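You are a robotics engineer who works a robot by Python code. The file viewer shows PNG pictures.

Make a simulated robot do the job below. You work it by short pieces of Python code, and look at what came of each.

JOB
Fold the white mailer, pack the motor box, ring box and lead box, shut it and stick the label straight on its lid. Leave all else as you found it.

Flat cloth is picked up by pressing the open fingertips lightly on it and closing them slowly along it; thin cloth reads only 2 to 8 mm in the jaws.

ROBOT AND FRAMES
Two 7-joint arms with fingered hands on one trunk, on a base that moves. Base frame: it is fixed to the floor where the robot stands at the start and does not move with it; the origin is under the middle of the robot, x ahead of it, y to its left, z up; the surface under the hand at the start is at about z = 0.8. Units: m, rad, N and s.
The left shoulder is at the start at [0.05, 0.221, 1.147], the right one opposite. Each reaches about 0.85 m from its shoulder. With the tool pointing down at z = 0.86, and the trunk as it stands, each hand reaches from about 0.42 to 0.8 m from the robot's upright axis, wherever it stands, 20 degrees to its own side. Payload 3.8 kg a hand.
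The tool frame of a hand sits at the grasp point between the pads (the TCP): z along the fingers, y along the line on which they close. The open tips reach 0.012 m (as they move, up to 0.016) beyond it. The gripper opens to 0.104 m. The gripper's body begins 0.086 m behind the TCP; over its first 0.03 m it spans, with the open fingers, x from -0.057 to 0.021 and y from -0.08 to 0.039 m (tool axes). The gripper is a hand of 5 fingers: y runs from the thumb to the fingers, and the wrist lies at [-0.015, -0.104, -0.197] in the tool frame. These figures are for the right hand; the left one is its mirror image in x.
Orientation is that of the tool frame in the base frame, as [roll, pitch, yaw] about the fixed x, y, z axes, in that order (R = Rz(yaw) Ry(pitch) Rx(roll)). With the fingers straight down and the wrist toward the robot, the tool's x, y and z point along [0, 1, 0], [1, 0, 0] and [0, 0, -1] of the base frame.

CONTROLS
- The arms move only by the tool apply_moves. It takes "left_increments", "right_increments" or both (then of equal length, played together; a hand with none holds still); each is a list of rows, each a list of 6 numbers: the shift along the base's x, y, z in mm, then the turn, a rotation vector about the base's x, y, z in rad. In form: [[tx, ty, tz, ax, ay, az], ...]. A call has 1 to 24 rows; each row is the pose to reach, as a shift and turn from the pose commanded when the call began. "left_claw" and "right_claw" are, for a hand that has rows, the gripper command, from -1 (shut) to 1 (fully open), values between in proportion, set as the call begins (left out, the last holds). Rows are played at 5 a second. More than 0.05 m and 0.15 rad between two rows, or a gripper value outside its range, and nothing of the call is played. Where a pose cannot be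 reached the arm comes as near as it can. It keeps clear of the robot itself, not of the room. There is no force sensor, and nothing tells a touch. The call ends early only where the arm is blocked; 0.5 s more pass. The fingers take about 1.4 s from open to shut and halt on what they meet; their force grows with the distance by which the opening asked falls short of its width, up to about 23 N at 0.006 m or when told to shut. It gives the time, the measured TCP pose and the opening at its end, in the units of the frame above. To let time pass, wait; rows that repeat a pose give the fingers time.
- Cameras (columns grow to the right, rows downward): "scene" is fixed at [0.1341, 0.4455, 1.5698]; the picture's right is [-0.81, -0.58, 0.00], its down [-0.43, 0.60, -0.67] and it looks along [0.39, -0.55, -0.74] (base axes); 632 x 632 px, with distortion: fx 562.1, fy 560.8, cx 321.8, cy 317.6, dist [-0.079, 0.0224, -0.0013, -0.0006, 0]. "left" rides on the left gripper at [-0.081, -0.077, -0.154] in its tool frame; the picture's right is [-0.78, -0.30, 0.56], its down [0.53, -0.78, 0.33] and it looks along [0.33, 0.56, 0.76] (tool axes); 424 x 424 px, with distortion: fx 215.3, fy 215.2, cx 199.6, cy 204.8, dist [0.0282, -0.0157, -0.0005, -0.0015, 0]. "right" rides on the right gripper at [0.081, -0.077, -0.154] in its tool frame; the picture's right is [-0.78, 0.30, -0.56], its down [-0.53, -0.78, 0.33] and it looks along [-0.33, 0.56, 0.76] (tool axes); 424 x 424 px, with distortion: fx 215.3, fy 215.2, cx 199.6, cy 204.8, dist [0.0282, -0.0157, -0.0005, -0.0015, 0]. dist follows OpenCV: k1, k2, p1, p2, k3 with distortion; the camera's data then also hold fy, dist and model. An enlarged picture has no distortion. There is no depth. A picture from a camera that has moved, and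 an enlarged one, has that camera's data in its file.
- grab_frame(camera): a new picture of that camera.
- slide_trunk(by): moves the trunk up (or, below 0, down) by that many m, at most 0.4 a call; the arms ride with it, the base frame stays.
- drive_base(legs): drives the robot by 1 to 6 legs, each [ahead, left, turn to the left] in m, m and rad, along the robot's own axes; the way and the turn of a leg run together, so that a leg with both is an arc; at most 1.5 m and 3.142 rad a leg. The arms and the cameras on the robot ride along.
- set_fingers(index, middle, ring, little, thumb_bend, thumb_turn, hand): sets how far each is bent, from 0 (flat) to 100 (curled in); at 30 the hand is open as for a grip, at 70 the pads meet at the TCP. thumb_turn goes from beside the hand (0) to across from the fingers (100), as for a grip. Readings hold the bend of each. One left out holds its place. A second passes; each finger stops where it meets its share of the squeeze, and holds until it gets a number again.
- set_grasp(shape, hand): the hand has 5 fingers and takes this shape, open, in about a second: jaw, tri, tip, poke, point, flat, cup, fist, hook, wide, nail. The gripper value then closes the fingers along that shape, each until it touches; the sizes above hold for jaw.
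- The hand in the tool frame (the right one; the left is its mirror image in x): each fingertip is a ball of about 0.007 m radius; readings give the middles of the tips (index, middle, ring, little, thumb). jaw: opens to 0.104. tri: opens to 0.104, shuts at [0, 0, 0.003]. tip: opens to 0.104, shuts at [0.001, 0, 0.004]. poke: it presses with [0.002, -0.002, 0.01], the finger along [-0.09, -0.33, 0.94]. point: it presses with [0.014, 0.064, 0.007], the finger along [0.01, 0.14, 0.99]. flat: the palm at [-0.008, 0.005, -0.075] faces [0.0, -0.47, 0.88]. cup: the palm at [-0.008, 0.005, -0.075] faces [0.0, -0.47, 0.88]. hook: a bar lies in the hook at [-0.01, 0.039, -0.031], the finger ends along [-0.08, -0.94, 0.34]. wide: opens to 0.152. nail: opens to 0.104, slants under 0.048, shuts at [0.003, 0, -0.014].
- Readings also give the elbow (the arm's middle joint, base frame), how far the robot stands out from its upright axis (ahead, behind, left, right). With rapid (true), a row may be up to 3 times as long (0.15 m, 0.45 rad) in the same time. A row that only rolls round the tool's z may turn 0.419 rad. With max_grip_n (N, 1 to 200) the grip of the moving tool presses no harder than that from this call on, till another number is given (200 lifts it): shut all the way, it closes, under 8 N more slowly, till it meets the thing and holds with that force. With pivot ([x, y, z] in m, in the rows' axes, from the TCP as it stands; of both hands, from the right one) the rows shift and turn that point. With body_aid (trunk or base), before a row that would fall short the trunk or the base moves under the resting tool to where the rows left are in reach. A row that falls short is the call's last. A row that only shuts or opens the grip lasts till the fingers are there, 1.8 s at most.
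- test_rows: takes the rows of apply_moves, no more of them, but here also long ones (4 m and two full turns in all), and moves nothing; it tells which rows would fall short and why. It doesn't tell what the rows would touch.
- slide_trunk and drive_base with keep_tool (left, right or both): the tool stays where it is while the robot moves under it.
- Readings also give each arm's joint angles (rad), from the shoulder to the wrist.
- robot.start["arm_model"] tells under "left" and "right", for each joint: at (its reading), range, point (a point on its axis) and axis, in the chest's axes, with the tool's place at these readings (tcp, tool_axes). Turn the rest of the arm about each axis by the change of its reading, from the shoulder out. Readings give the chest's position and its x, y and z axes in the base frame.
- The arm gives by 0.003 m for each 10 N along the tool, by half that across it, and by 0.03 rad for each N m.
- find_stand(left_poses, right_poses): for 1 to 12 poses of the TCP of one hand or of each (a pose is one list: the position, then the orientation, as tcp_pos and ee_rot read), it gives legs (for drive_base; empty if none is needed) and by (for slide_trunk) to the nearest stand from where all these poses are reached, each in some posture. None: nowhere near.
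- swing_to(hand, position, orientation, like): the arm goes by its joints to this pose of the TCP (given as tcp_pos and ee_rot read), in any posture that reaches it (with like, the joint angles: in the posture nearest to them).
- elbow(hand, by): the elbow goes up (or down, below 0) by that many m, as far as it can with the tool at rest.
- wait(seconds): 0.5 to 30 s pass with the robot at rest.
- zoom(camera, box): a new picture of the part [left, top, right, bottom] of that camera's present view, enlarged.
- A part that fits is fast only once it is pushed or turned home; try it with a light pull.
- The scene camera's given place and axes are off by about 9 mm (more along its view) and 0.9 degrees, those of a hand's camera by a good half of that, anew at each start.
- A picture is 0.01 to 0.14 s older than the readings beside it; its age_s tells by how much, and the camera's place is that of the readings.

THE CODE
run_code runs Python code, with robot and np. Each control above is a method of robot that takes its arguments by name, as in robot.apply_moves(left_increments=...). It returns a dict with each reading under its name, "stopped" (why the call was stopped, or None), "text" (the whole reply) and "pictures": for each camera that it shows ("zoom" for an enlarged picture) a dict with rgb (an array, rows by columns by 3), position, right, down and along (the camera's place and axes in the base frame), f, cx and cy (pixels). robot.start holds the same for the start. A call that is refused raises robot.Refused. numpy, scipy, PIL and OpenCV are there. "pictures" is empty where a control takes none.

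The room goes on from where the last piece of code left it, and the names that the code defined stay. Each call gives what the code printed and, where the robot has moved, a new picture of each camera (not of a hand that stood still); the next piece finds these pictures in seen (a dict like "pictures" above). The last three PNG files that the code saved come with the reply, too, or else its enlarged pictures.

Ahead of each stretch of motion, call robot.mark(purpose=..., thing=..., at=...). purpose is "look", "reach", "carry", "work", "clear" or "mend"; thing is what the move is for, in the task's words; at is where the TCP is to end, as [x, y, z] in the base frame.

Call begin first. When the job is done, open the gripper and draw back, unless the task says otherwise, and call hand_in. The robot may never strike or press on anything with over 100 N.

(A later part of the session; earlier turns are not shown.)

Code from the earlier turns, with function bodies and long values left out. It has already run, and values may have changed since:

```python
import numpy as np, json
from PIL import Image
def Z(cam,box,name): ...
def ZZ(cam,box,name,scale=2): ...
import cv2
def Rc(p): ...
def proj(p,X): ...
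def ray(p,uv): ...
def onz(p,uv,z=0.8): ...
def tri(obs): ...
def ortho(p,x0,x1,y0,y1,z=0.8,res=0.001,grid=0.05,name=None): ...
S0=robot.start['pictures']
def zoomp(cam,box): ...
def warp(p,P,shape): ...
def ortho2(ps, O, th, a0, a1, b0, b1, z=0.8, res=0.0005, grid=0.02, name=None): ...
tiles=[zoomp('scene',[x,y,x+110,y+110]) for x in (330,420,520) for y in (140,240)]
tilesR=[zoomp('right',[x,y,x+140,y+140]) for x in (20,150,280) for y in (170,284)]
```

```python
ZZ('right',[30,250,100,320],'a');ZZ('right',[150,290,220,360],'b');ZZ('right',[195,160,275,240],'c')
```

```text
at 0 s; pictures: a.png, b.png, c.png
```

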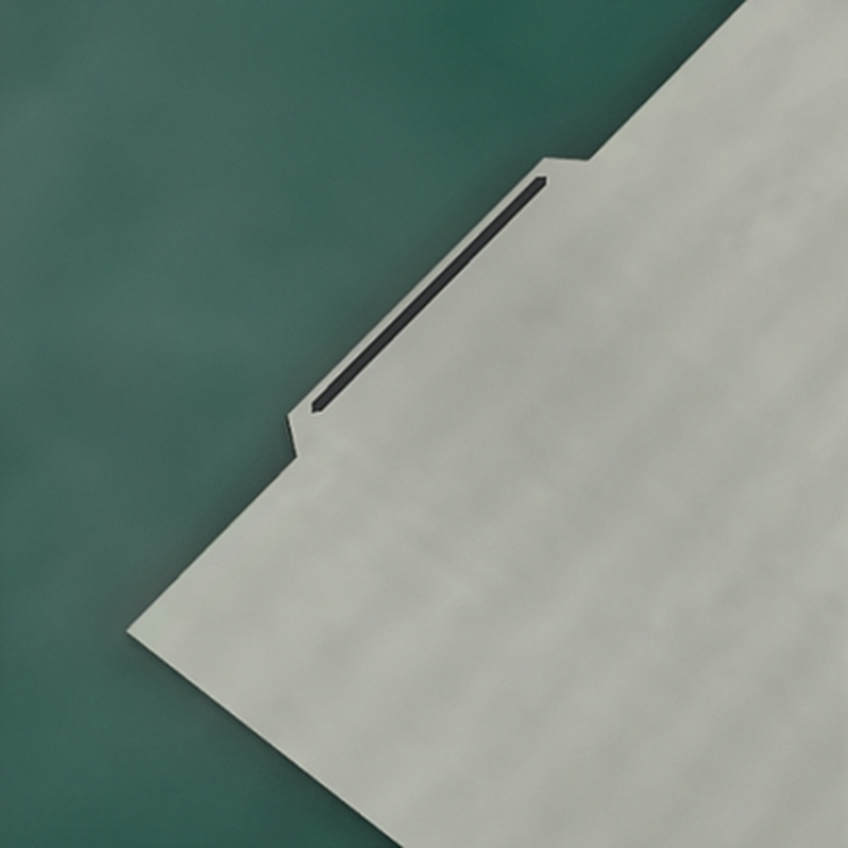

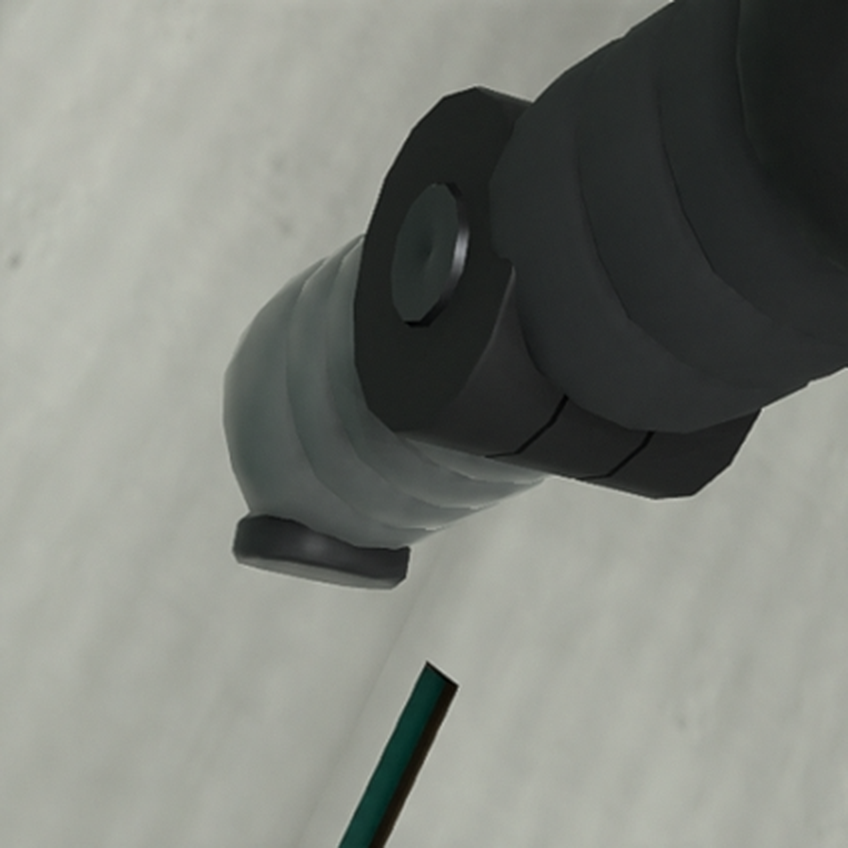

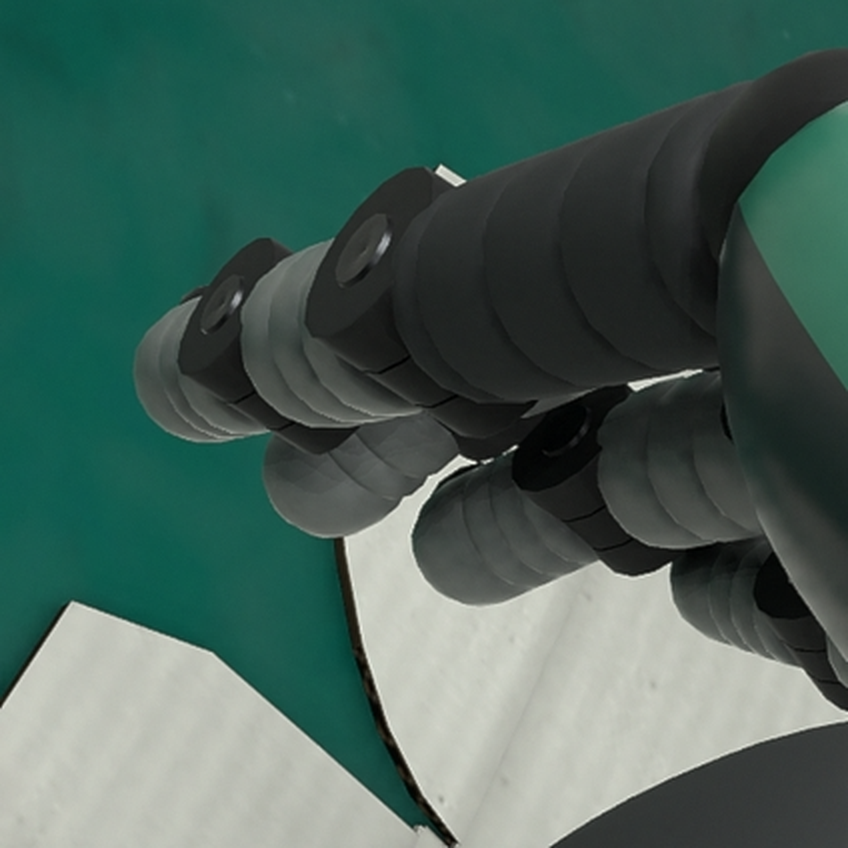

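```python
from scipy.spatial.transform import Rotation as Rot, Slerp
from scipy.optimize import least_squares
AM=robot.start['arm_model']
def fk(hand,q,chest):
    m=AM[hand];R=np.eye(3);t=np.zeros(3);pts=[]
    for i in range(7):
        ax=np.array(m['axis'][i]);ax=ax/np.linalg.norm(ax);p=np.array(m['point'][i])
        pts.append(R@p+t)
        Ri=Rot.from_rotvec(ax*(q[i]-m['at'][i])).as_matrix()
        t=R@(p-Ri@p)+t;R=R@Ri
    cp,cR=chest
    return cR@(R@np.array(m['tcp'])+t)+cp, cR@R@np.array(m['tool_axes']).T, np.array(pts)@cR.T+cp
def chest_of(r): return np.array(r['chest position']),np.array(r['chest axes']).T
r0=robot.start
for h in('left','right'):
    p,R,pts=fk(h,r0[h+'_joint angles'],chest_of(r0));print(p,r0[h+'_tcp_pos'],Rot.from_matrix(R).as_euler('xyz'),pts[3],pts[5])
def ik(hand,p,R,chest,q0,w=0.003):
    rg=np.array(AM[hand]['range']);q0=np.clip(q0,rg[:,0]+.06,rg[:,1]-.06)
    def f(q):
        pp,RR,_=fk(hand,q,chest)
        return np.r_[pp-p,0.2*Rot.from_matrix(RR@R.T).as_rotvec(),w*(q-q0)]
    s=least_squares(f,q0,bounds=(rg[:,0]+.05,rg[:,1]-.05),max_nfev=40)
    return s.x,np.linalg.norm(s.fun[:6])
# board corners and table
sc=S0['scene']
print('board bottom',onz(sc,[[192,428],[371,293]]), onz(S0['left'],[[218,252]]), onz(S0['right'],[[133,178]]))
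print('board TL',tri([(sc,[94,260]),(S0['left'],[106,121])]))
print('table',onz(sc,[[23,298],[462,90],[310,557],[610,290],[200,556]]))
print('brown',onz(sc,[[124,318]]),onz(sc,[[104,292],[118,305]],0.84))
print('disp',onz(S0['right'],[[208,106],[243,146]]))
```

```text
[0.4918518  0.12213821 1.038897  ] [0.4907, 0.1225, 1.0392] [3.13961182e+00 1.95556577e-03 1.57081013e+00] [0.27585748 0.37906142 1.04170005] [0.38703769 0.13760329 1.2359546 ]
[ 0.4062365  -0.28748939  0.93157477] [0.405, -0.2879, 0.931] [-3.13993882e+00 -9.26846205e-04  1.56994248e+00] [ 0.0483445  -0.50374646  1.06929667] [ 0.30215341 -0.30259007  1.12903247]
board bottom [[ 0.56905859  0.19045689  0.8       ]
 [ 0.50043979 -0.22740494  0.8       ]] [[0.57213148 0.21193074 0.8       ]] [[ 0.50656528 -0.21624273  0.8       ]]
board TL (array([0.69869487, 0.17524368, 1.07675552]), [7.252899468670812e-05, 7.252899468660762e-05])
table [[ 1.04249246  0.17757525  0.8       ]
 [ 0.73547031 -1.11301769  0.8       ]
 [ 0.2986994   0.24322462  0.8       ]
 [ 0.1202047  -0.51159051  0.8       ]
 [ 0.41965516  0.32969412  0.8       ]]
brown [[0.83854571 0.09552943 0.8       ]] [[0.88285791 0.09202397 0.84      ]
 [0.83548325 0.09881047 0.84      ]]
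disp [[ 0.77428331 -0.26562334  0.8       ]
 [ 0.74925247 -0.38313824  0.8       ]]
at 0 s; pictures: none, as the robot has not moved
```

```python
p=ZZ('scene',[400,165,505,270],'a')
def pose(r,h): return np.array(r[h+'_tcp_pos']),Rot.from_euler('xyz',r[h+'_ee_rot']).as_matrix()
t,R=pose(r0,'right')
tips=np.array(r0['right_fingertips'])@R.T+t
print(proj(p,tips)*2)
# side view: plane tool x=0
def planeview(ps,O,eu,ev,u0,u1,v0,v1,res=0.0002,grid=0.01,name=None):
    us=np.arange(u0,u1,res);vs=np.arange(v1,v0,-res);U,V=np.meshgrid(us,vs)
    P=np.array(O)+U.reshape(-1,1)*np.array(eu)+V.reshape(-1,1)*np.array(ev)
    out=np.zeros(U.shape+(3,),np.uint8)
    for p in ps:
        im,m=warp(p,P,U.shape);out[m]=im[m]
    for v in np.arange(np.ceil(v0/grid)*grid,v1,grid):
        r=int(round((v1-v)/res));cv2.putText(out,'%d'%round(v*1000),(2,r+4),0,0.4,(255,60,60),1)
        for u in np.arange(np.ceil(u0/grid)*grid,u1,grid):
            cv2.drawMarker(out,(int(round((u-u0)/res)),r),(255,0,0),cv2.MARKER_CROSS,3,1)
    for u in np.arange(np.ceil(u0/grid)*grid,u1,grid):
        cv2.putText(out,'%d'%round(u*1000),(int(round((u-u0)/res))-12,12),0,0.35,(255,60,60),1)
    if name: Image.fromarray(out).save(name+'.png')
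    return out
planeview([sc,p],t,R[:,1],-R[:,2],-0.12,0.1,-0.03,0.15,name='b')
pz=[zoomp('right',[150,200,330,380]),zoomp('right',[190,150,330,290])]
planeview([S0['right']]+pz,t,R[:,1],-R[:,2],-0.12,0.1,-0.03,0.15,name='c');
```

```text
[[ 107.92837492  835.50102363]
 [ 162.68870581  778.84840783]
 [ 226.17510413  699.99424644]
 [ 296.69642905  557.32336204]
 [ 845.24316934 1109.18307477]]
at 0 s; pictures: a.png, b.png, c.png
```

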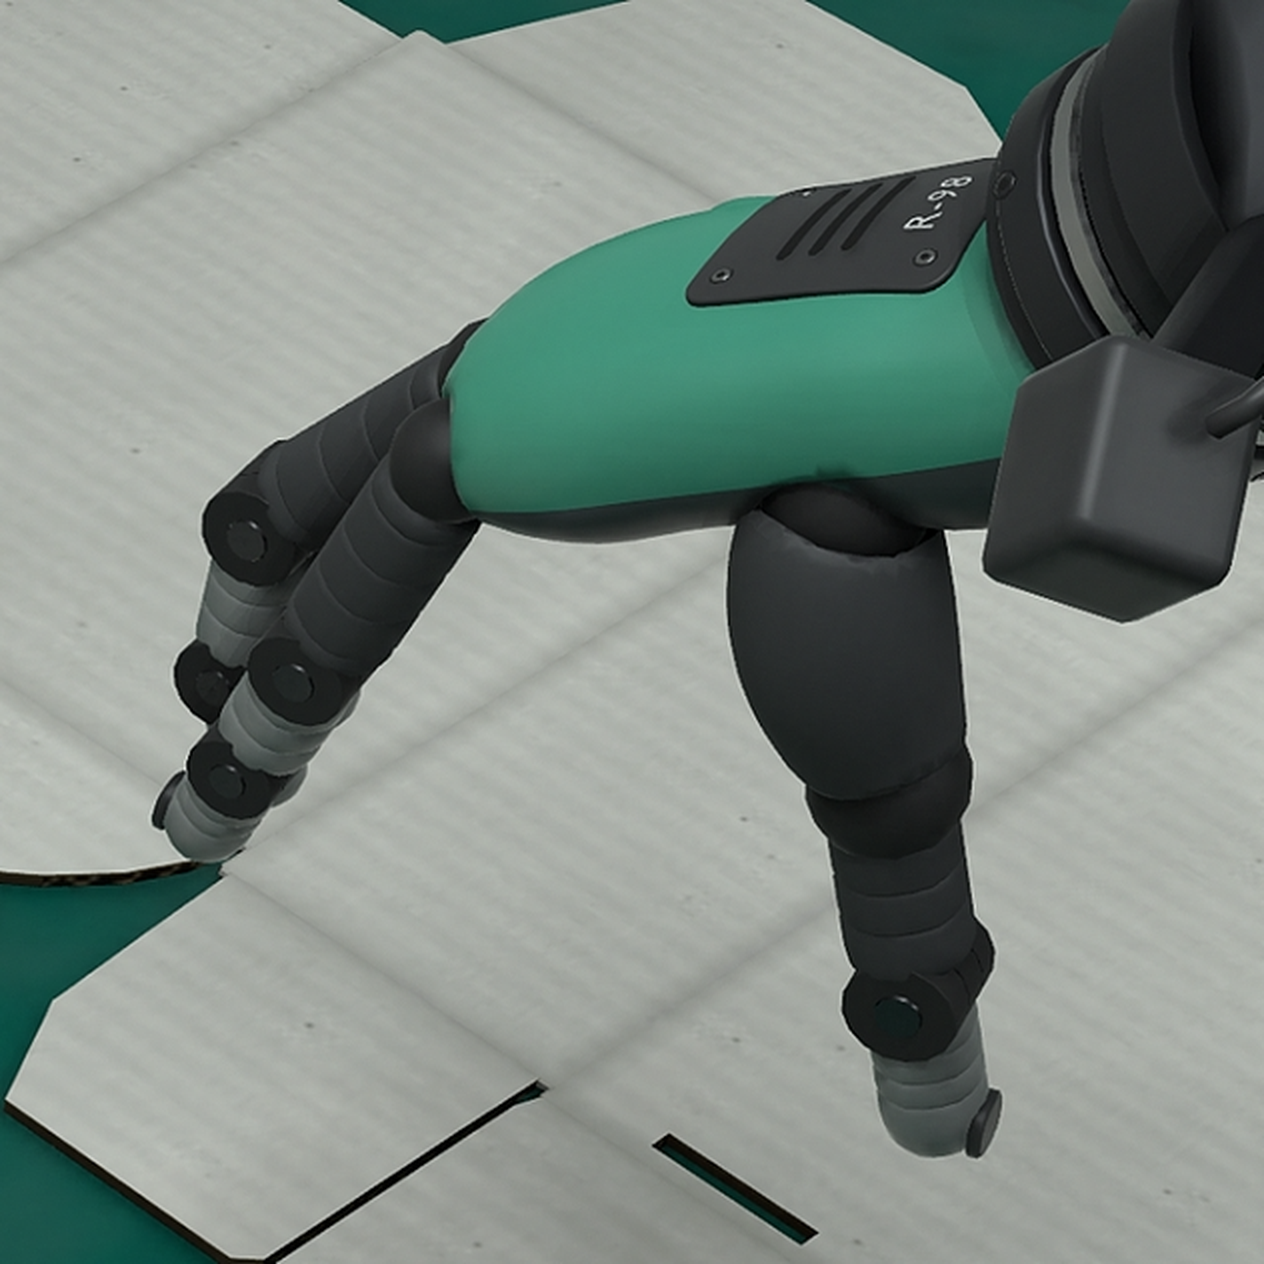

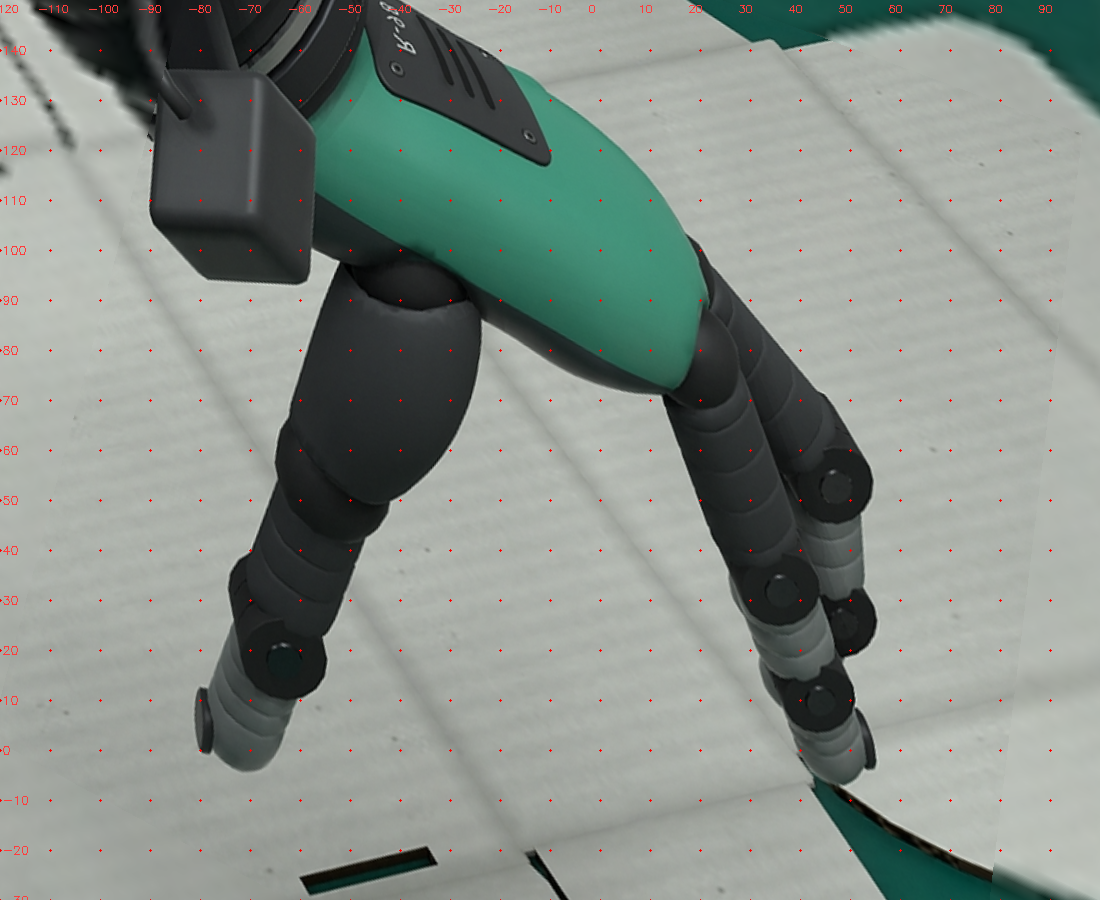

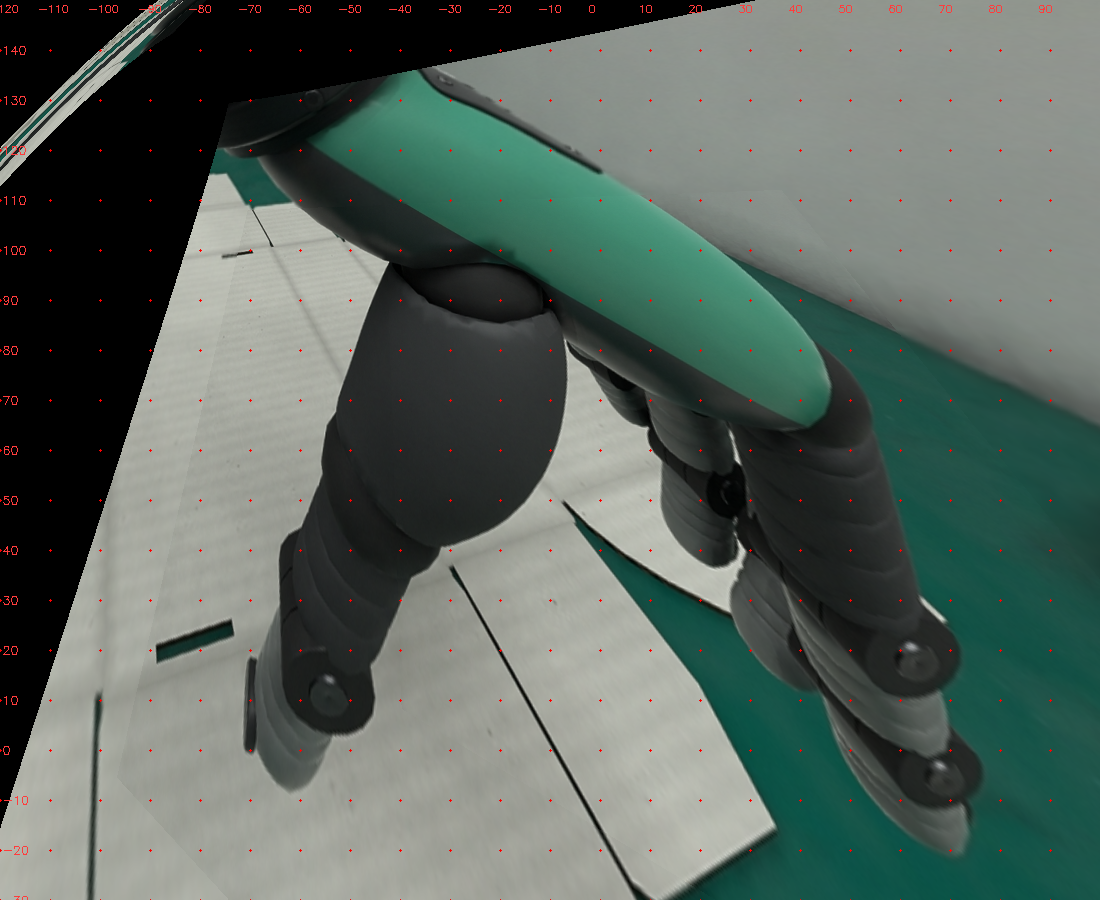

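```python
BL=np.array([0.5721,0.2119,0.8]);BR=np.array([0.5066,-0.2162,0.8]);TL=np.array([0.6987,0.19,1.077])
eu=(BR-BL)/np.linalg.norm(BR-BL);ev=TL-BL;ev-=eu*(ev@eu);ev/=np.linalg.norm(ev)
Lz=[zoomp('left',[x,y,x+110,y+110]) for x in(120,220,314) for y in (0,80,160)]
Rz=[zoomp('right',[x,y,x+100,y+100]) for x in(0,80,160) for y in (0,90)]
planeview(Lz,BL,eu,ev,-0.01,0.45,-0.01,0.32,res=0.0004,grid=0.05,name='a')
planeview(Rz,BL,eu,ev,0.2,0.45,-0.01,0.26,res=0.00025,grid=0.05,name='b')
pd0=zoomp('right',[200,62,285,147]); pring0=zoomp('scene',[320,325,390,395]); pbrown0=zoomp('scene',[80,265,150,335])
planeview([zoomp('scene',[260,150,360,250])],BL,eu,ev,0.3,0.47,0.15,0.3,res=0.00022,grid=0.05,name='c');
```

```text
at 0 s; pictures: a.png, b.png, c.png
```

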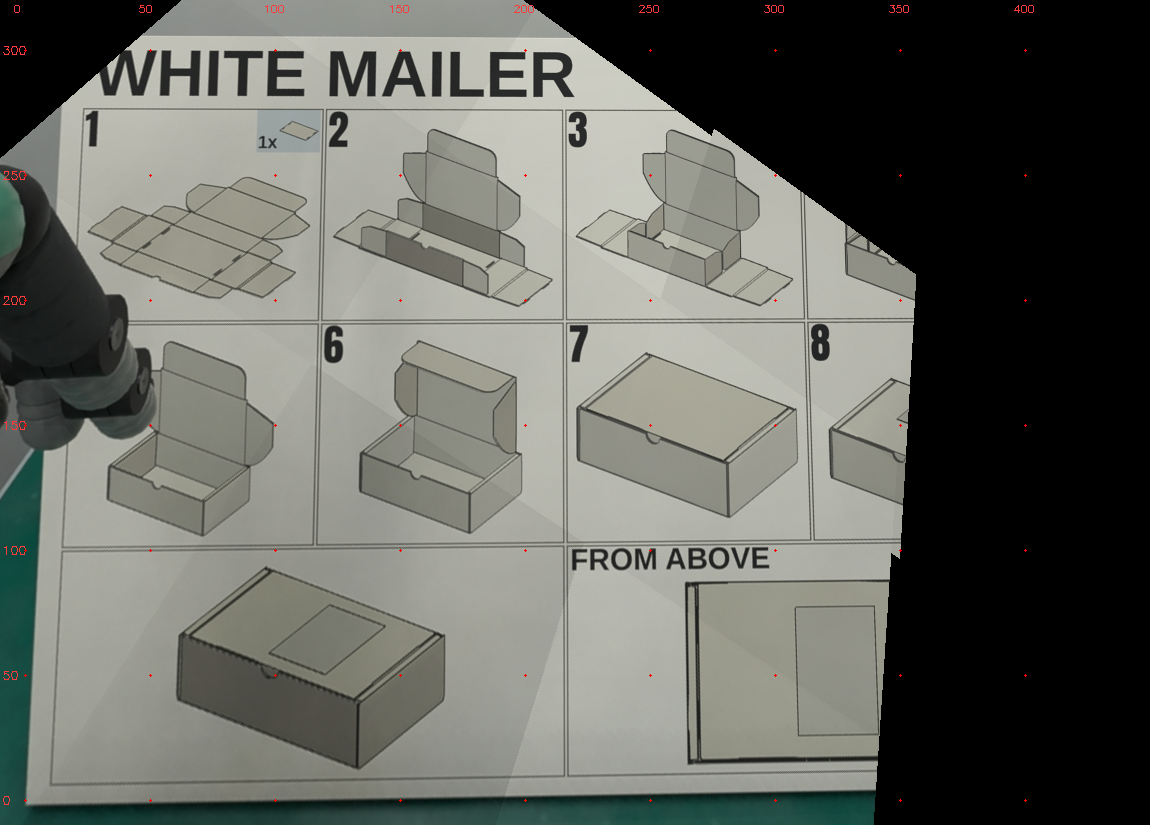

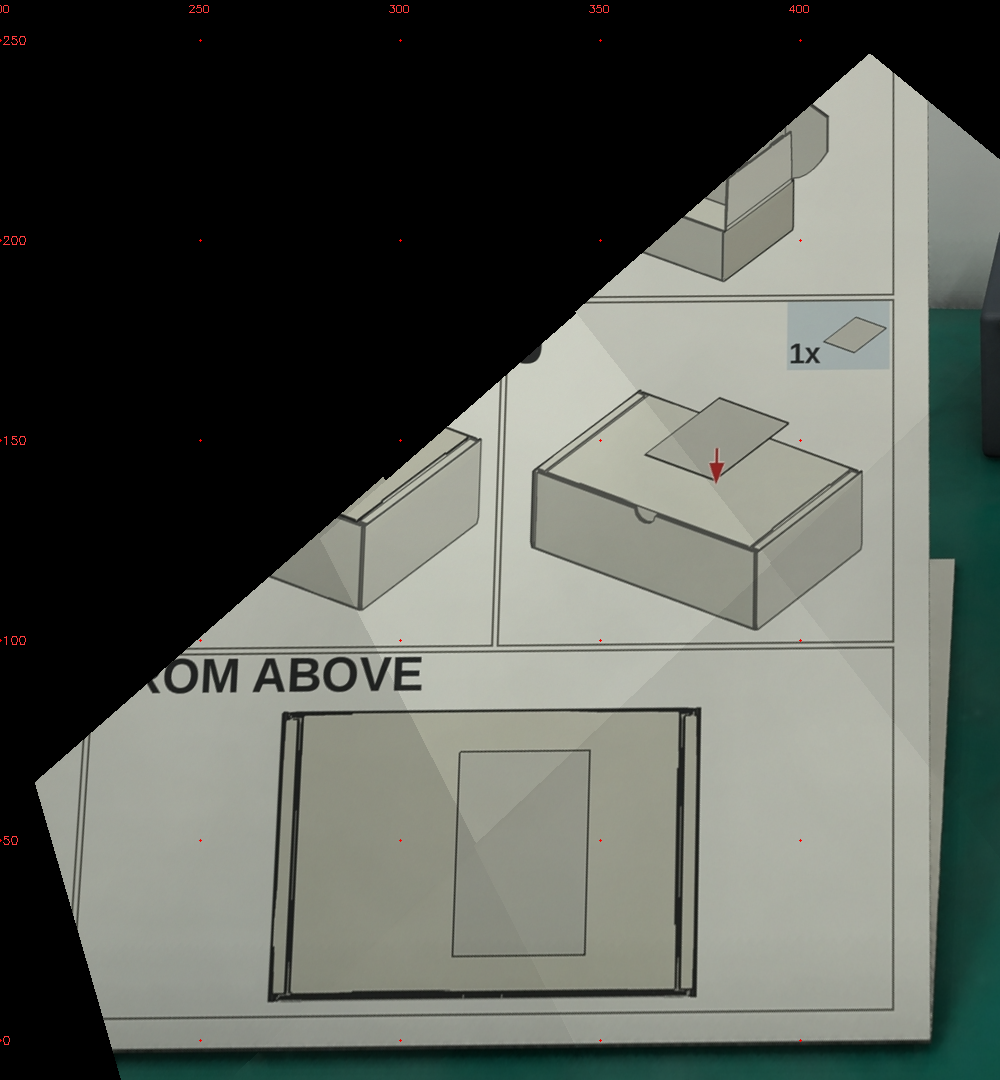

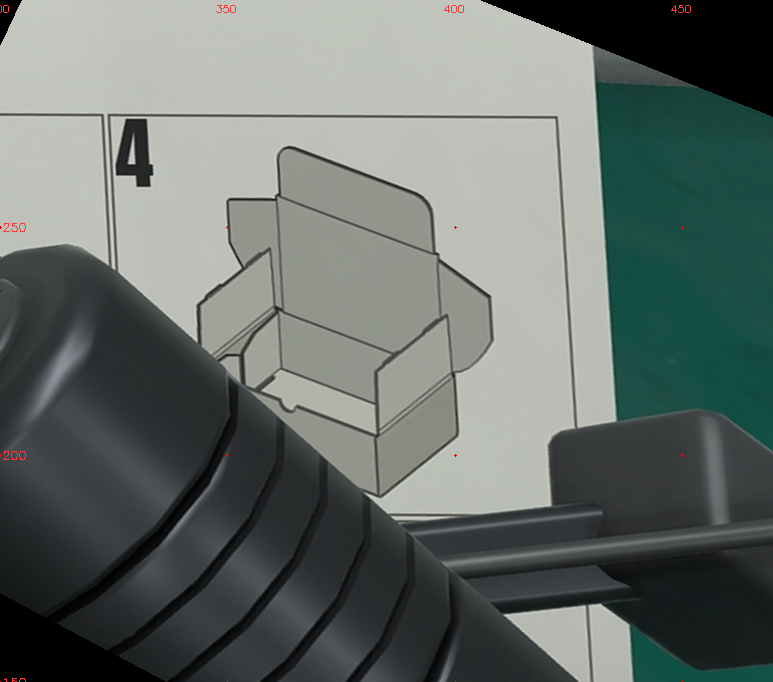

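```python
O=np.array([0.3367,-0.5068,0.8]);TH=np.radians(-12.4)
def Rz(t): return Rot.from_euler('z',t).as_matrix()
def Rx(t): return Rot.from_euler('x',t).as_matrix()
def Ry(t): return Rot.from_euler('y',t).as_matrix()
def W(p): return O+Rz(TH)@(np.array(p,float)/1000)     # local mm -> base frame
def Lc(P): return (np.array(P)-O)@Rz(TH)*1000
ST=dict(r0)
def upd(r):
    global ST
    for k,v in r.items():
        if k not in('pictures','text'): ST[k]=v
    if r.get('stopped'): print('STOPPED',r['stopped'])
    return r
def leg(to,frm=None):
    x,y,h=frm if frm is not None else ST['robot x, y, heading']
    d=Rz(-h)[:2,:2]@(np.array(to[:2])-[x,y]);t=to[2]-h
    if abs(t)<1e-4: return [float(d[0]),float(d[1]),0.0]
    M=np.array([[np.sin(t),-(1-np.cos(t))],[1-np.cos(t),np.sin(t)]])/t
    v=np.linalg.solve(M,d);return [float(v[0]),float(v[1]),float(t)]
stand=W([-480,0,0])
lg=leg([stand[0],stand[1],TH]);print(stand,lg)
robot.mark(purpose='reach',thing='white mailer',at=W([35,60,5]).tolist())
r=upd(robot.drive_base(legs=[lg]));print(r['text'])
```

```text
[-0.13210269 -0.40372704  0.8       ] [-0.08793328338760663, -0.415073901310988, -0.21242082724729686]
clock: 3.6
left_tcp_pos: [0.3748, -0.3942, 1.0365]
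left_ee_rot: [3.141, 0.0, 1.353]
left_gripper_width: 0.1035
left_shape: jaw
left_bend: [30.0, 30.0, 30.0, 30.0, 30.0, 97.0]
left_fingertips: [[-0.0061, 0.0577, 0.0038], [0.0115, 0.0583, 0.0041], [0.0274, 0.0598, 0.0006], [0.0433, 0.0565, -0.0182], [0.0003, -0.0597, 0.0015]]
left_joint angles: [1.182, 0.635, -0.712, 2.117, 0.782, -1.904, 0.93]
left_elbow: [0.2205, -0.0943, 1.0396]
right_tcp_pos: [0.2031, -0.7763, 0.9322]
right_ee_rot: [3.141, -0.001, 1.354]
right_gripper_width: 0.1033
right_shape: jaw
right_bend: [30.0, 30.0, 30.0, 30.0, 30.0, 97.0]
right_fingertips: [[0.0068, 0.0586, 0.0031], [-0.0107, 0.0589, 0.0038], [-0.0284, 0.0583, -0.0003], [-0.0432, 0.057, -0.0188], [-0.0003, -0.0594, 0.002]]
right_joint angles: [-0.258, 1.281, 0.403, 2.464, 0.946, -1.299, 0.778]
right_elbow: [-0.1935, -0.9082, 1.0702]
trunk travel left (down, up): [-0.225, 0.231]
robot x, y, heading: [-0.1293, -0.4071, -0.22]
stands out: [0.566, 0.368, 0.452, 0.581]
chest position: [-0.1206, -0.4111, 1.1528]
chest axes: [[0.967, -0.2124, -0.1409], [0.2147, 0.9767, 0.0008], [0.1374, -0.031, 0.99]]
at 4 s; pictures: scene, right, left
```

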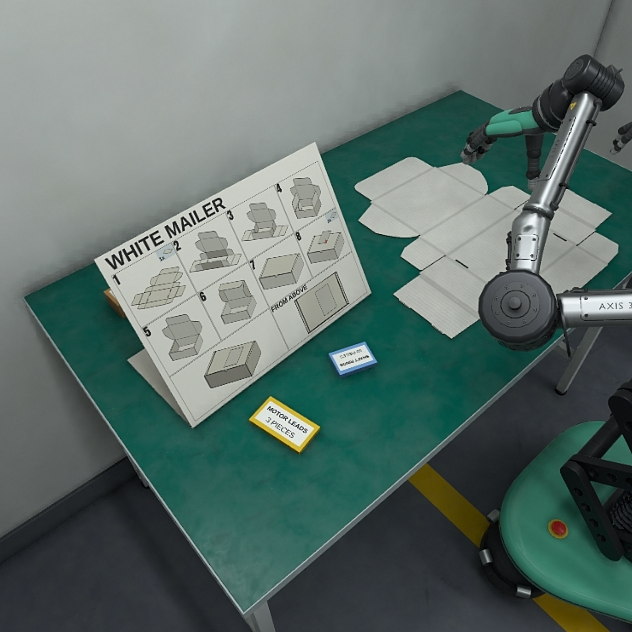

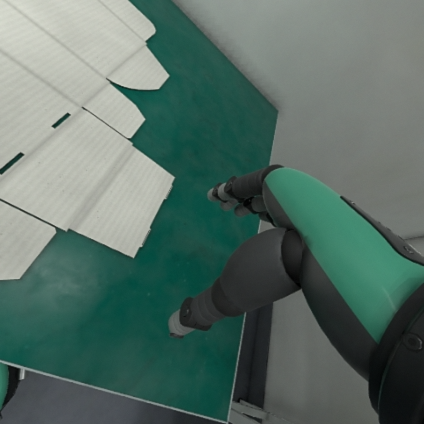

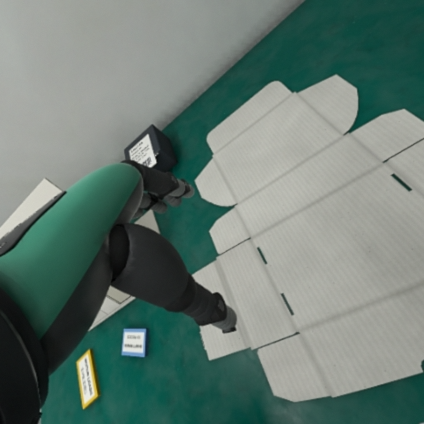

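```python
def tiles_of(cam,x0,y0,x1,y1,s):
    N=632 if cam=='scene' else 424
    nx=max(1,int(np.ceil((x1-x0-s)/(s*0.8)))+1);ny=max(1,int(np.ceil((y1-y0-s)/(s*0.8)))+1)
    return [zoomp(cam,[x,y,x+s,y+s]) for x in np.linspace(x0,max(x0,x1-s),nx) for y in np.linspace(y0,max(y0,y1-s),ny)]
V={'s0':('scene',tiles,r0),'r0':('right',tilesR,r0)}
V['l1']=('left',tiles_of('left',185,65,424,410,100),dict(ST))
V['r1']=('right',tiles_of('right',0,0,185,290,100),dict(ST))
V['s1']=('scene',tiles_of('scene',345,145,630,345,110),dict(ST))
S1=dict(seen)
for k,n in(('l1','a'),('r1','b')): ortho2(V[k][1],O,TH,-0.18,0.42,-0.33,0.33,z=0.803,name=n)
```

```text
at 4 s; pictures: a.png, b.png
```

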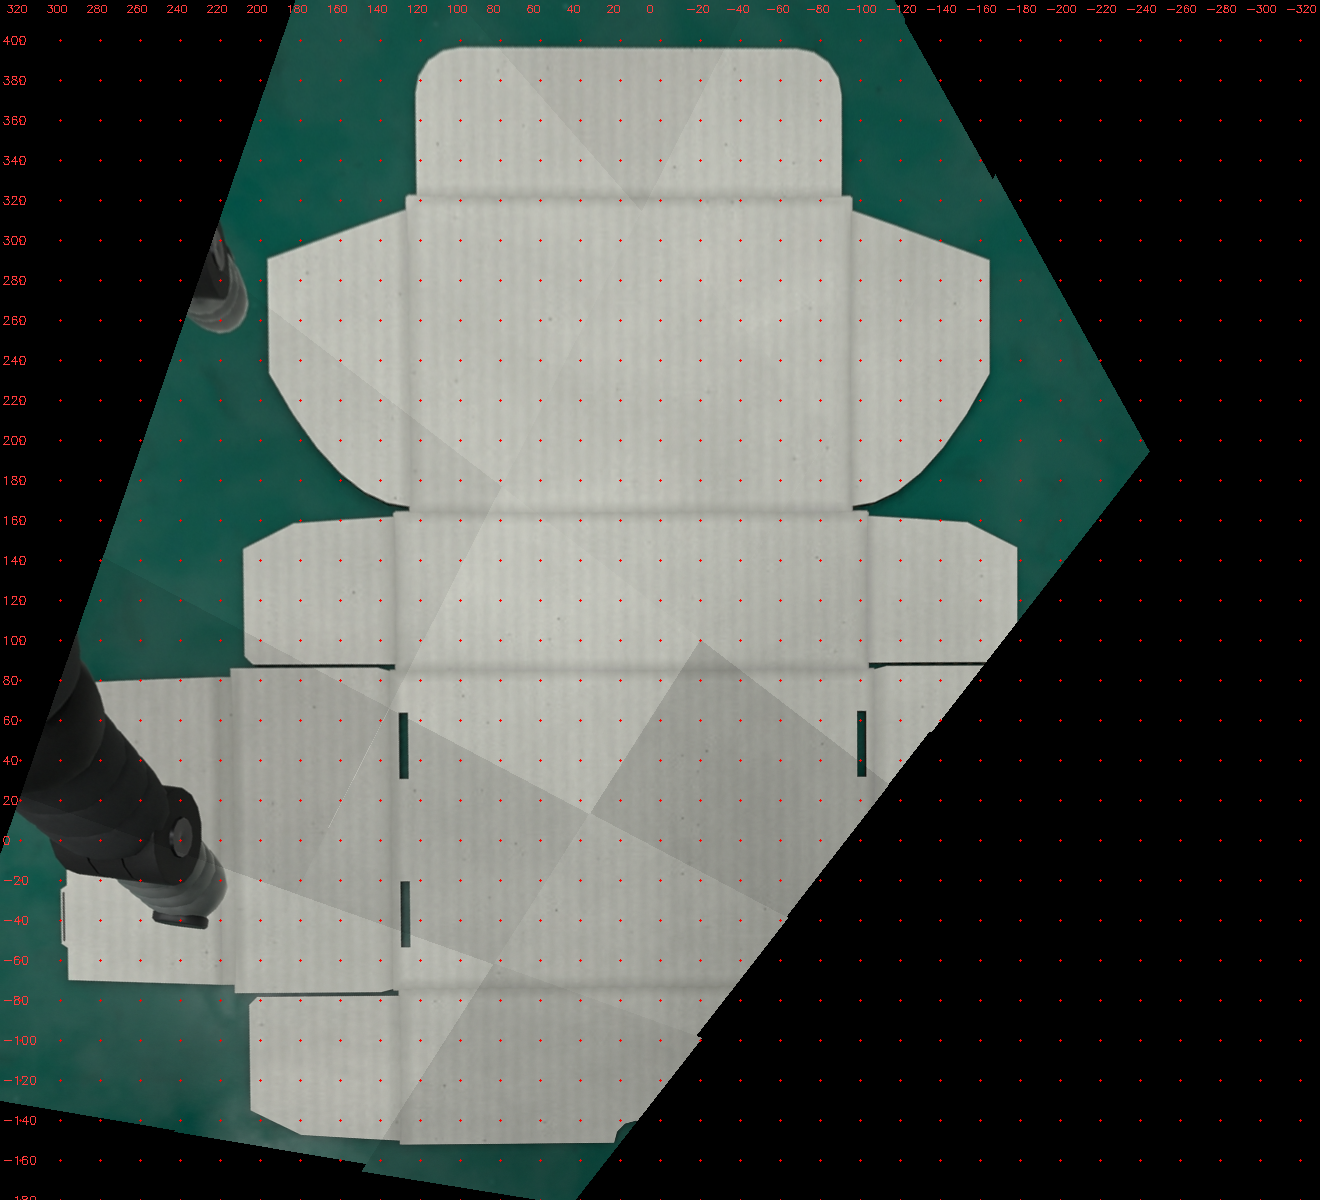

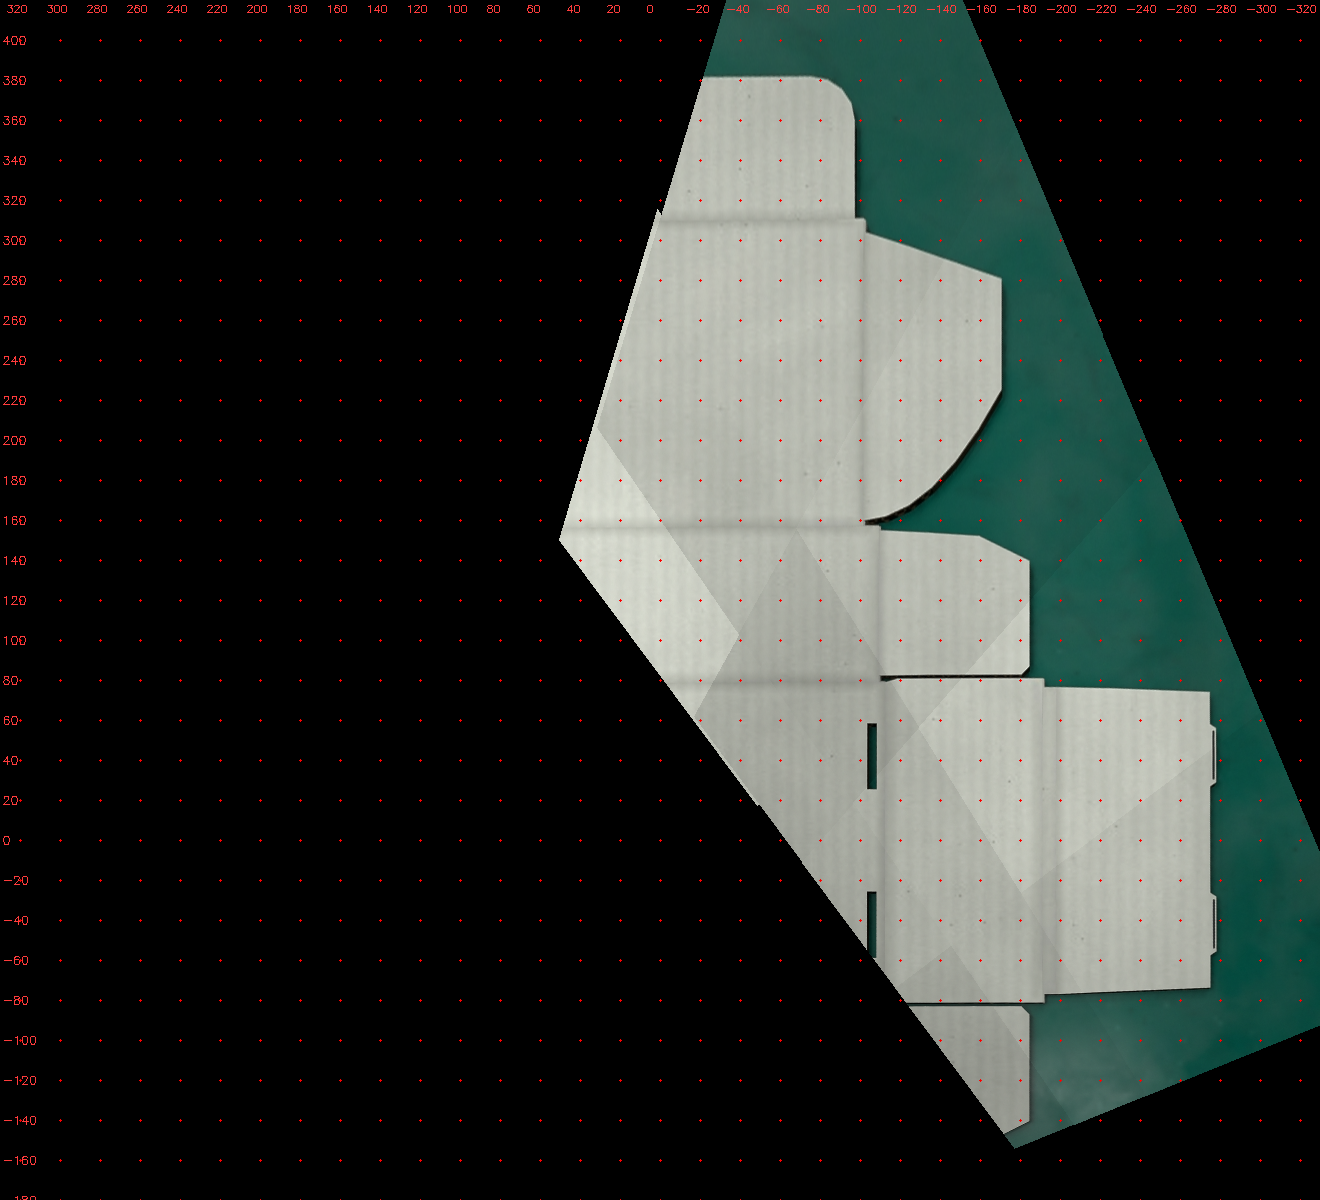

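```python
def o2P(px,Oo,th,z,a1=0.42,b1=0.33,res=0.0005):
    return np.array([Oo[0],Oo[1],z])+Rz(th)@np.array([a1-px[1]*res,b1-px[0]*res,0])
FE={'slot':(42.5,114),'out':(81,199.5),'inn':(74,283),'e1':(141,193),'e2':(153,168),'d1':(284,180),'d2':(227,180),'lid':(316,111),'fw':(157,118)}
raw={'l1':((O,TH,0.803),[('slot',1,1,403.5,745.5),('slot',-1,1,405.5,914),('slot',1,-1,861.5,743.5),('out',1,1,231,668),('out',-1,1,235,993),('inn',-1,1,68.5,980),('e1',1,1,243,549),('e2',1,1,293,523),('e1',1,-1,1017,547),('e2',1,-1,967,522),('e1',-1,1,251,1110),('e2',-1,1,301,1134),('d1',1,1,267.5,259),('d2',1,1,269,373),('d1',1,-1,990,260),('d2',1,-1,990,374),('lid',1,1,406,195),('lid',1,-1,852,196),('fw',-1,1,400,1144)]),
'r1':((O,TH,0.803),[('slot',1,-1,872,756),('out',1,-1,1044,678.5),('out',-1,-1,1044.5,1002),('inn',1,-1,1210,692),('inn',-1,-1,1210.5,987.5),('e1',1,-1,1029.5,561),('e2',1,-1,979,536),('e1',-1,-1,1029.5,1121),('d1',1,-1,1001.5,278),('d2',1,-1,1001.5,390),('lid',1,-1,865.5,218.5)]),
'r0':(((0.335,-0.51),np.radians(-12),0.8),[('slot',-1,1,417,922.5),('slot',1,-1,889,754),('out',1,1,243,672.5),('out',-1,1,241,999.5),('out',1,-1,1064,676),('inn',1,1,76,686),('inn',-1,1,74,984),('inn',1,-1,1237,691),('e1',1,1,259,553),('e2',1,1,310,528)]),
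's0':(((0.335,-0.51),np.radians(-12),0.8),[('slot',1,1,432.5,766),('slot',-1,1,427,934.5),('slot',1,-1,894,778),('slot',-1,-1,888.5,947),('out',1,1,262,685),('out',-1,1,251,1008),('out',1,-1,1067,705),('inn',1,1,97,695),('inn',-1,1,88,989),('inn',1,-1,1234,724),('e1',1,1,281,567),('e2',1,1,332,543),('e1',-1,1,264,1126),('e2',-1,1,313,1153),('d1',1,1,319,281),('d2',1,1,315,394),('d1',1,-1,1040,299),('d2',1,-1,1037,412),('lid',1,1,456,223),('lid',1,-1,903,233),('fw',-1,1,410,1166)])}
def camdir(p,P):
    d=Rc(p)@(np.array(P)-p['position']);return d/np.linalg.norm(d)
OBS=[]
for k,(par,L) in raw.items():
    p=V[k][1][0]
    for n,sa,sb,u,v in L: OBS.append((k,n,sa,sb,camdir(p,o2P((u,v),*par))))
# fingertip pictures
pt_r=zoomp('right',[150,290,220,360]);pi_r=zoomp('right',[195,160,265,230]);pt_l=zoomp('left',[180,285,250,355]);pi_l=zoomp('left',[140,155,210,225])
ims=[]
for p,h,i in((pt_r,'right',4),(pi_r,'right',0),(pt_l,'left',4),(pi_l,'left',0)):
    t,R=pose(ST,h);c=np.array(ST[h+'_fingertips'][i])@R.T+t;u=proj(p,c)[0];rad=0.007*p['f']/np.linalg.norm(c-p['position'])
    im=cv2.resize(p['rgb'],None,fx=1.5,fy=1.5,interpolation=cv2.INTER_CUBIC);im=(255*(im/255)**0.7).astype(np.uint8)
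    cv2.circle(im,tuple(int(x) for x in (u+.5)*1.5-.5),int(rad*1.5),(255,0,0),1);ims.append(im);print(h,i,u*1.5,rad*1.5)
Image.fromarray(np.vstack([np.hstack(ims[:2]),np.hstack(ims[2:])])).save('a.png')
```

```text
right 4 [214.64732866 249.8262802 ] 77.57715149827575
right 0 [133.32719782 284.2744453 ] 62.00072183244319
left 4 [411.92958103 306.16533395] 77.63445684338656
left 0 [452.20098392 344.52212467] 62.01745167004587
at 4 s; pictures: a.png
```

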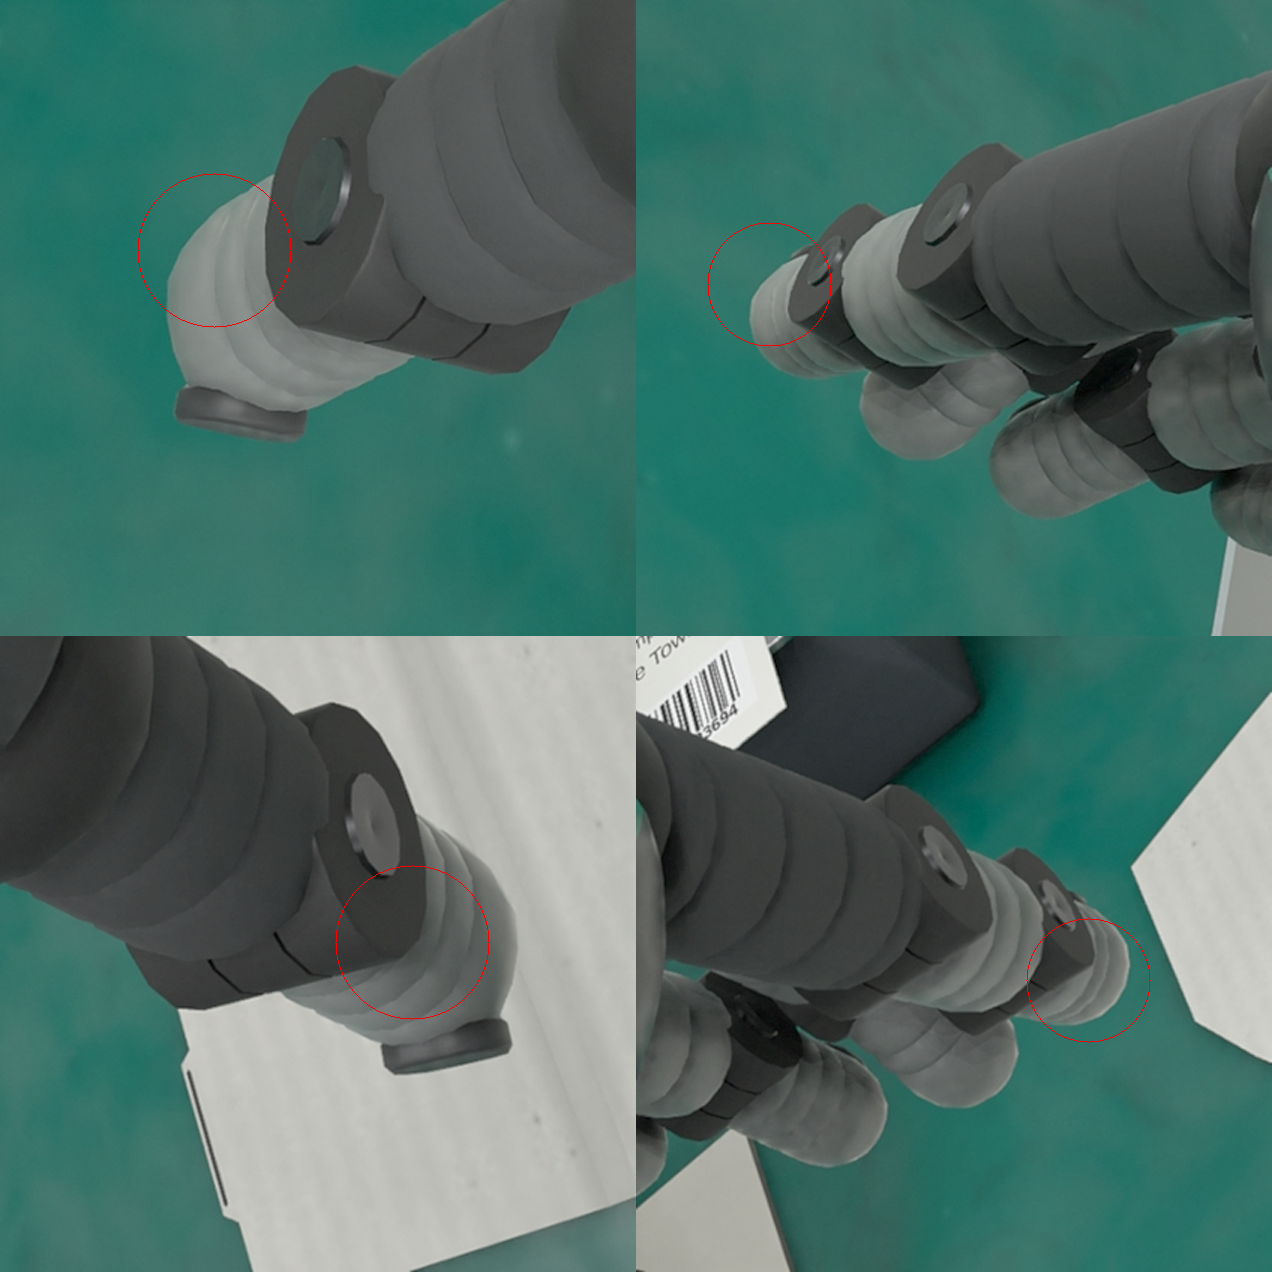

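```python
def uvdir(p,u,v):
    d=np.array([(u-p['cx'])/p['f'],(v-p['cy'])/p['f'],1]);return d/np.linalg.norm(d)
TIPN={0:[0.0063,0.0586,0.0033],1:[-0.011,0.0588,0.004],2:[-0.028,0.0594,0.0001],4:[-0.0001,-0.0597,0.0018]}
def mir(h,v): v=np.array(v,float).copy(); v[...,0]*=(1 if h=='right' else -1); return v
q=lambda x:(x+.5)/1.5-.5
TOBS=[('r1','right',4,uvdir(pt_r,q(262),q(305)),1.0),('r1','right',0,uvdir(pi_r,q(176),q(317)),.5),('r1','right',1,uvdir(pi_r,q(286),q(399)),.5),('r1','right',2,uvdir(pi_r,q(414),q(457)),.5),
('l1','left',4,uvdir(pt_l,q(422),q(310)),1.0),('l1','left',0,uvdir(pi_l,q(431),q(326)),.5),('l1','left',1,uvdir(pi_l,q(320),q(410)),.5),('l1','left',2,uvdir(pi_l,q(192),q(470)),.5)]
ps=zoomp('scene',[400,165,505,270])
TOBS+=[('s0','right',4,uvdir(ps,925/2,1108/2),1.0),('s0','right',0,uvdir(ps,205/2,822/2),1.0)]
names=list(FE);cams=['scene','left','right'];vk=['r0','r1','l1']
def unpack(x):
    return {c:x[6*i:6*i+6] for i,c in enumerate(cams)},x[18:22],{n:x[22+2*i:24+2*i] for i,n in enumerate(names)},{k:x[40+6*i:46+6*i] for i,k in enumerate(vk)}
def camfix(p,e):
    R=Rc(p);U,_,Vt=np.linalg.svd(R);R=U@Vt
    return p['position']+R.T@e[:3]/1000, Rot.from_rotvec(e[3:]/1000).as_matrix()@R
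def res(x):
    ce,bp,fe,ve=unpack(x);out=[]
    for k,n,sa,sb,d in OBS:
        c,R=camfix(V[k][1][0],ce[V[k][0]]+(ve[k] if k in ve else 0))
        P=np.array([bp[0],bp[1],bp[2]])/1000+Rz(bp[3]/1000)@np.array([sa*fe[n][0],sb*fe[n][1],0])/1000
        v=R@(P-c);out+=list((v/np.linalg.norm(v)-d)*np.linalg.norm(v)*1000/0.35)
    for k,h,i,d,s in TOBS:
        c,R=camfix(V[k][1][0],ce[V[k][0]]);t,Rt=pose(V[k][2],h)
        v=R@(t+Rt@mir(h,TIPN[i])-c);out+=list((v/np.linalg.norm(v)-d)*np.linalg.norm(v)*1000/s)
    out+=list(ce['scene']/[5,5,8,9,9,9])+list(ce['left']/[3,3,4,5,5,5])+list(ce['right']/[3,3,4,5,5,5])
    for k in ve: out+=list(ve[k]/[.5,.5,.5,1,1,1])
    return np.array(out)
x0=np.r_[np.zeros(18),O*1000,TH*1000,np.array([FE[n] for n in names]).ravel(),np.zeros(18)]
s=least_squares(res,x0);ce,bp,fe,ve=unpack(s.x);cov=np.linalg.inv(s.jac.T@s.jac)
np.set_printoptions(precision=3,suppress=True,linewidth=160)
print(s.cost,len(s.fun));print(ce);print(bp,np.sqrt(np.diag(cov))[18:22]);print(fe);print(ve)
```

```text
31.173089618245523 249
{'scene': array([ 3.518, -0.708, -4.955,  5.921, 15.273, 17.133]), 'left': array([ -1.854,   0.265,   1.868,   4.715, -15.834,  -3.247]), 'right': array([-3.781, -1.515,  2.914, -6.73 ,  1.122, -2.571])}
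[ 340.497 -495.748  802.198 -214.164] [0.524 0.52  0.71  1.279]
{'slot': array([ 41.9  , 114.361]), 'out': array([ 80.423, 199.746]), 'inn': array([ 73.25 , 281.889]), 'e1': array([139.159, 192.419]), 'e2': array([151.666, 167.485]), 'd1': array([280.912, 178.638]), 'd2': array([224.969, 178.693]), 'lid': array([312.044, 110.395]), 'fw': array([156.959, 118.482])}
{'r0': array([ 0.512,  0.043, -0.156, -0.396, -0.216,  0.25 ]), 'r1': array([-0.118,  0.189,  0.242,  0.362, -0.173, -0.359]), 'l1': array([-0.177,  0.26 , -0.051,  0.396, -0.5  , -0.095])}
at 4 s; pictures: 094_zoom.png
```

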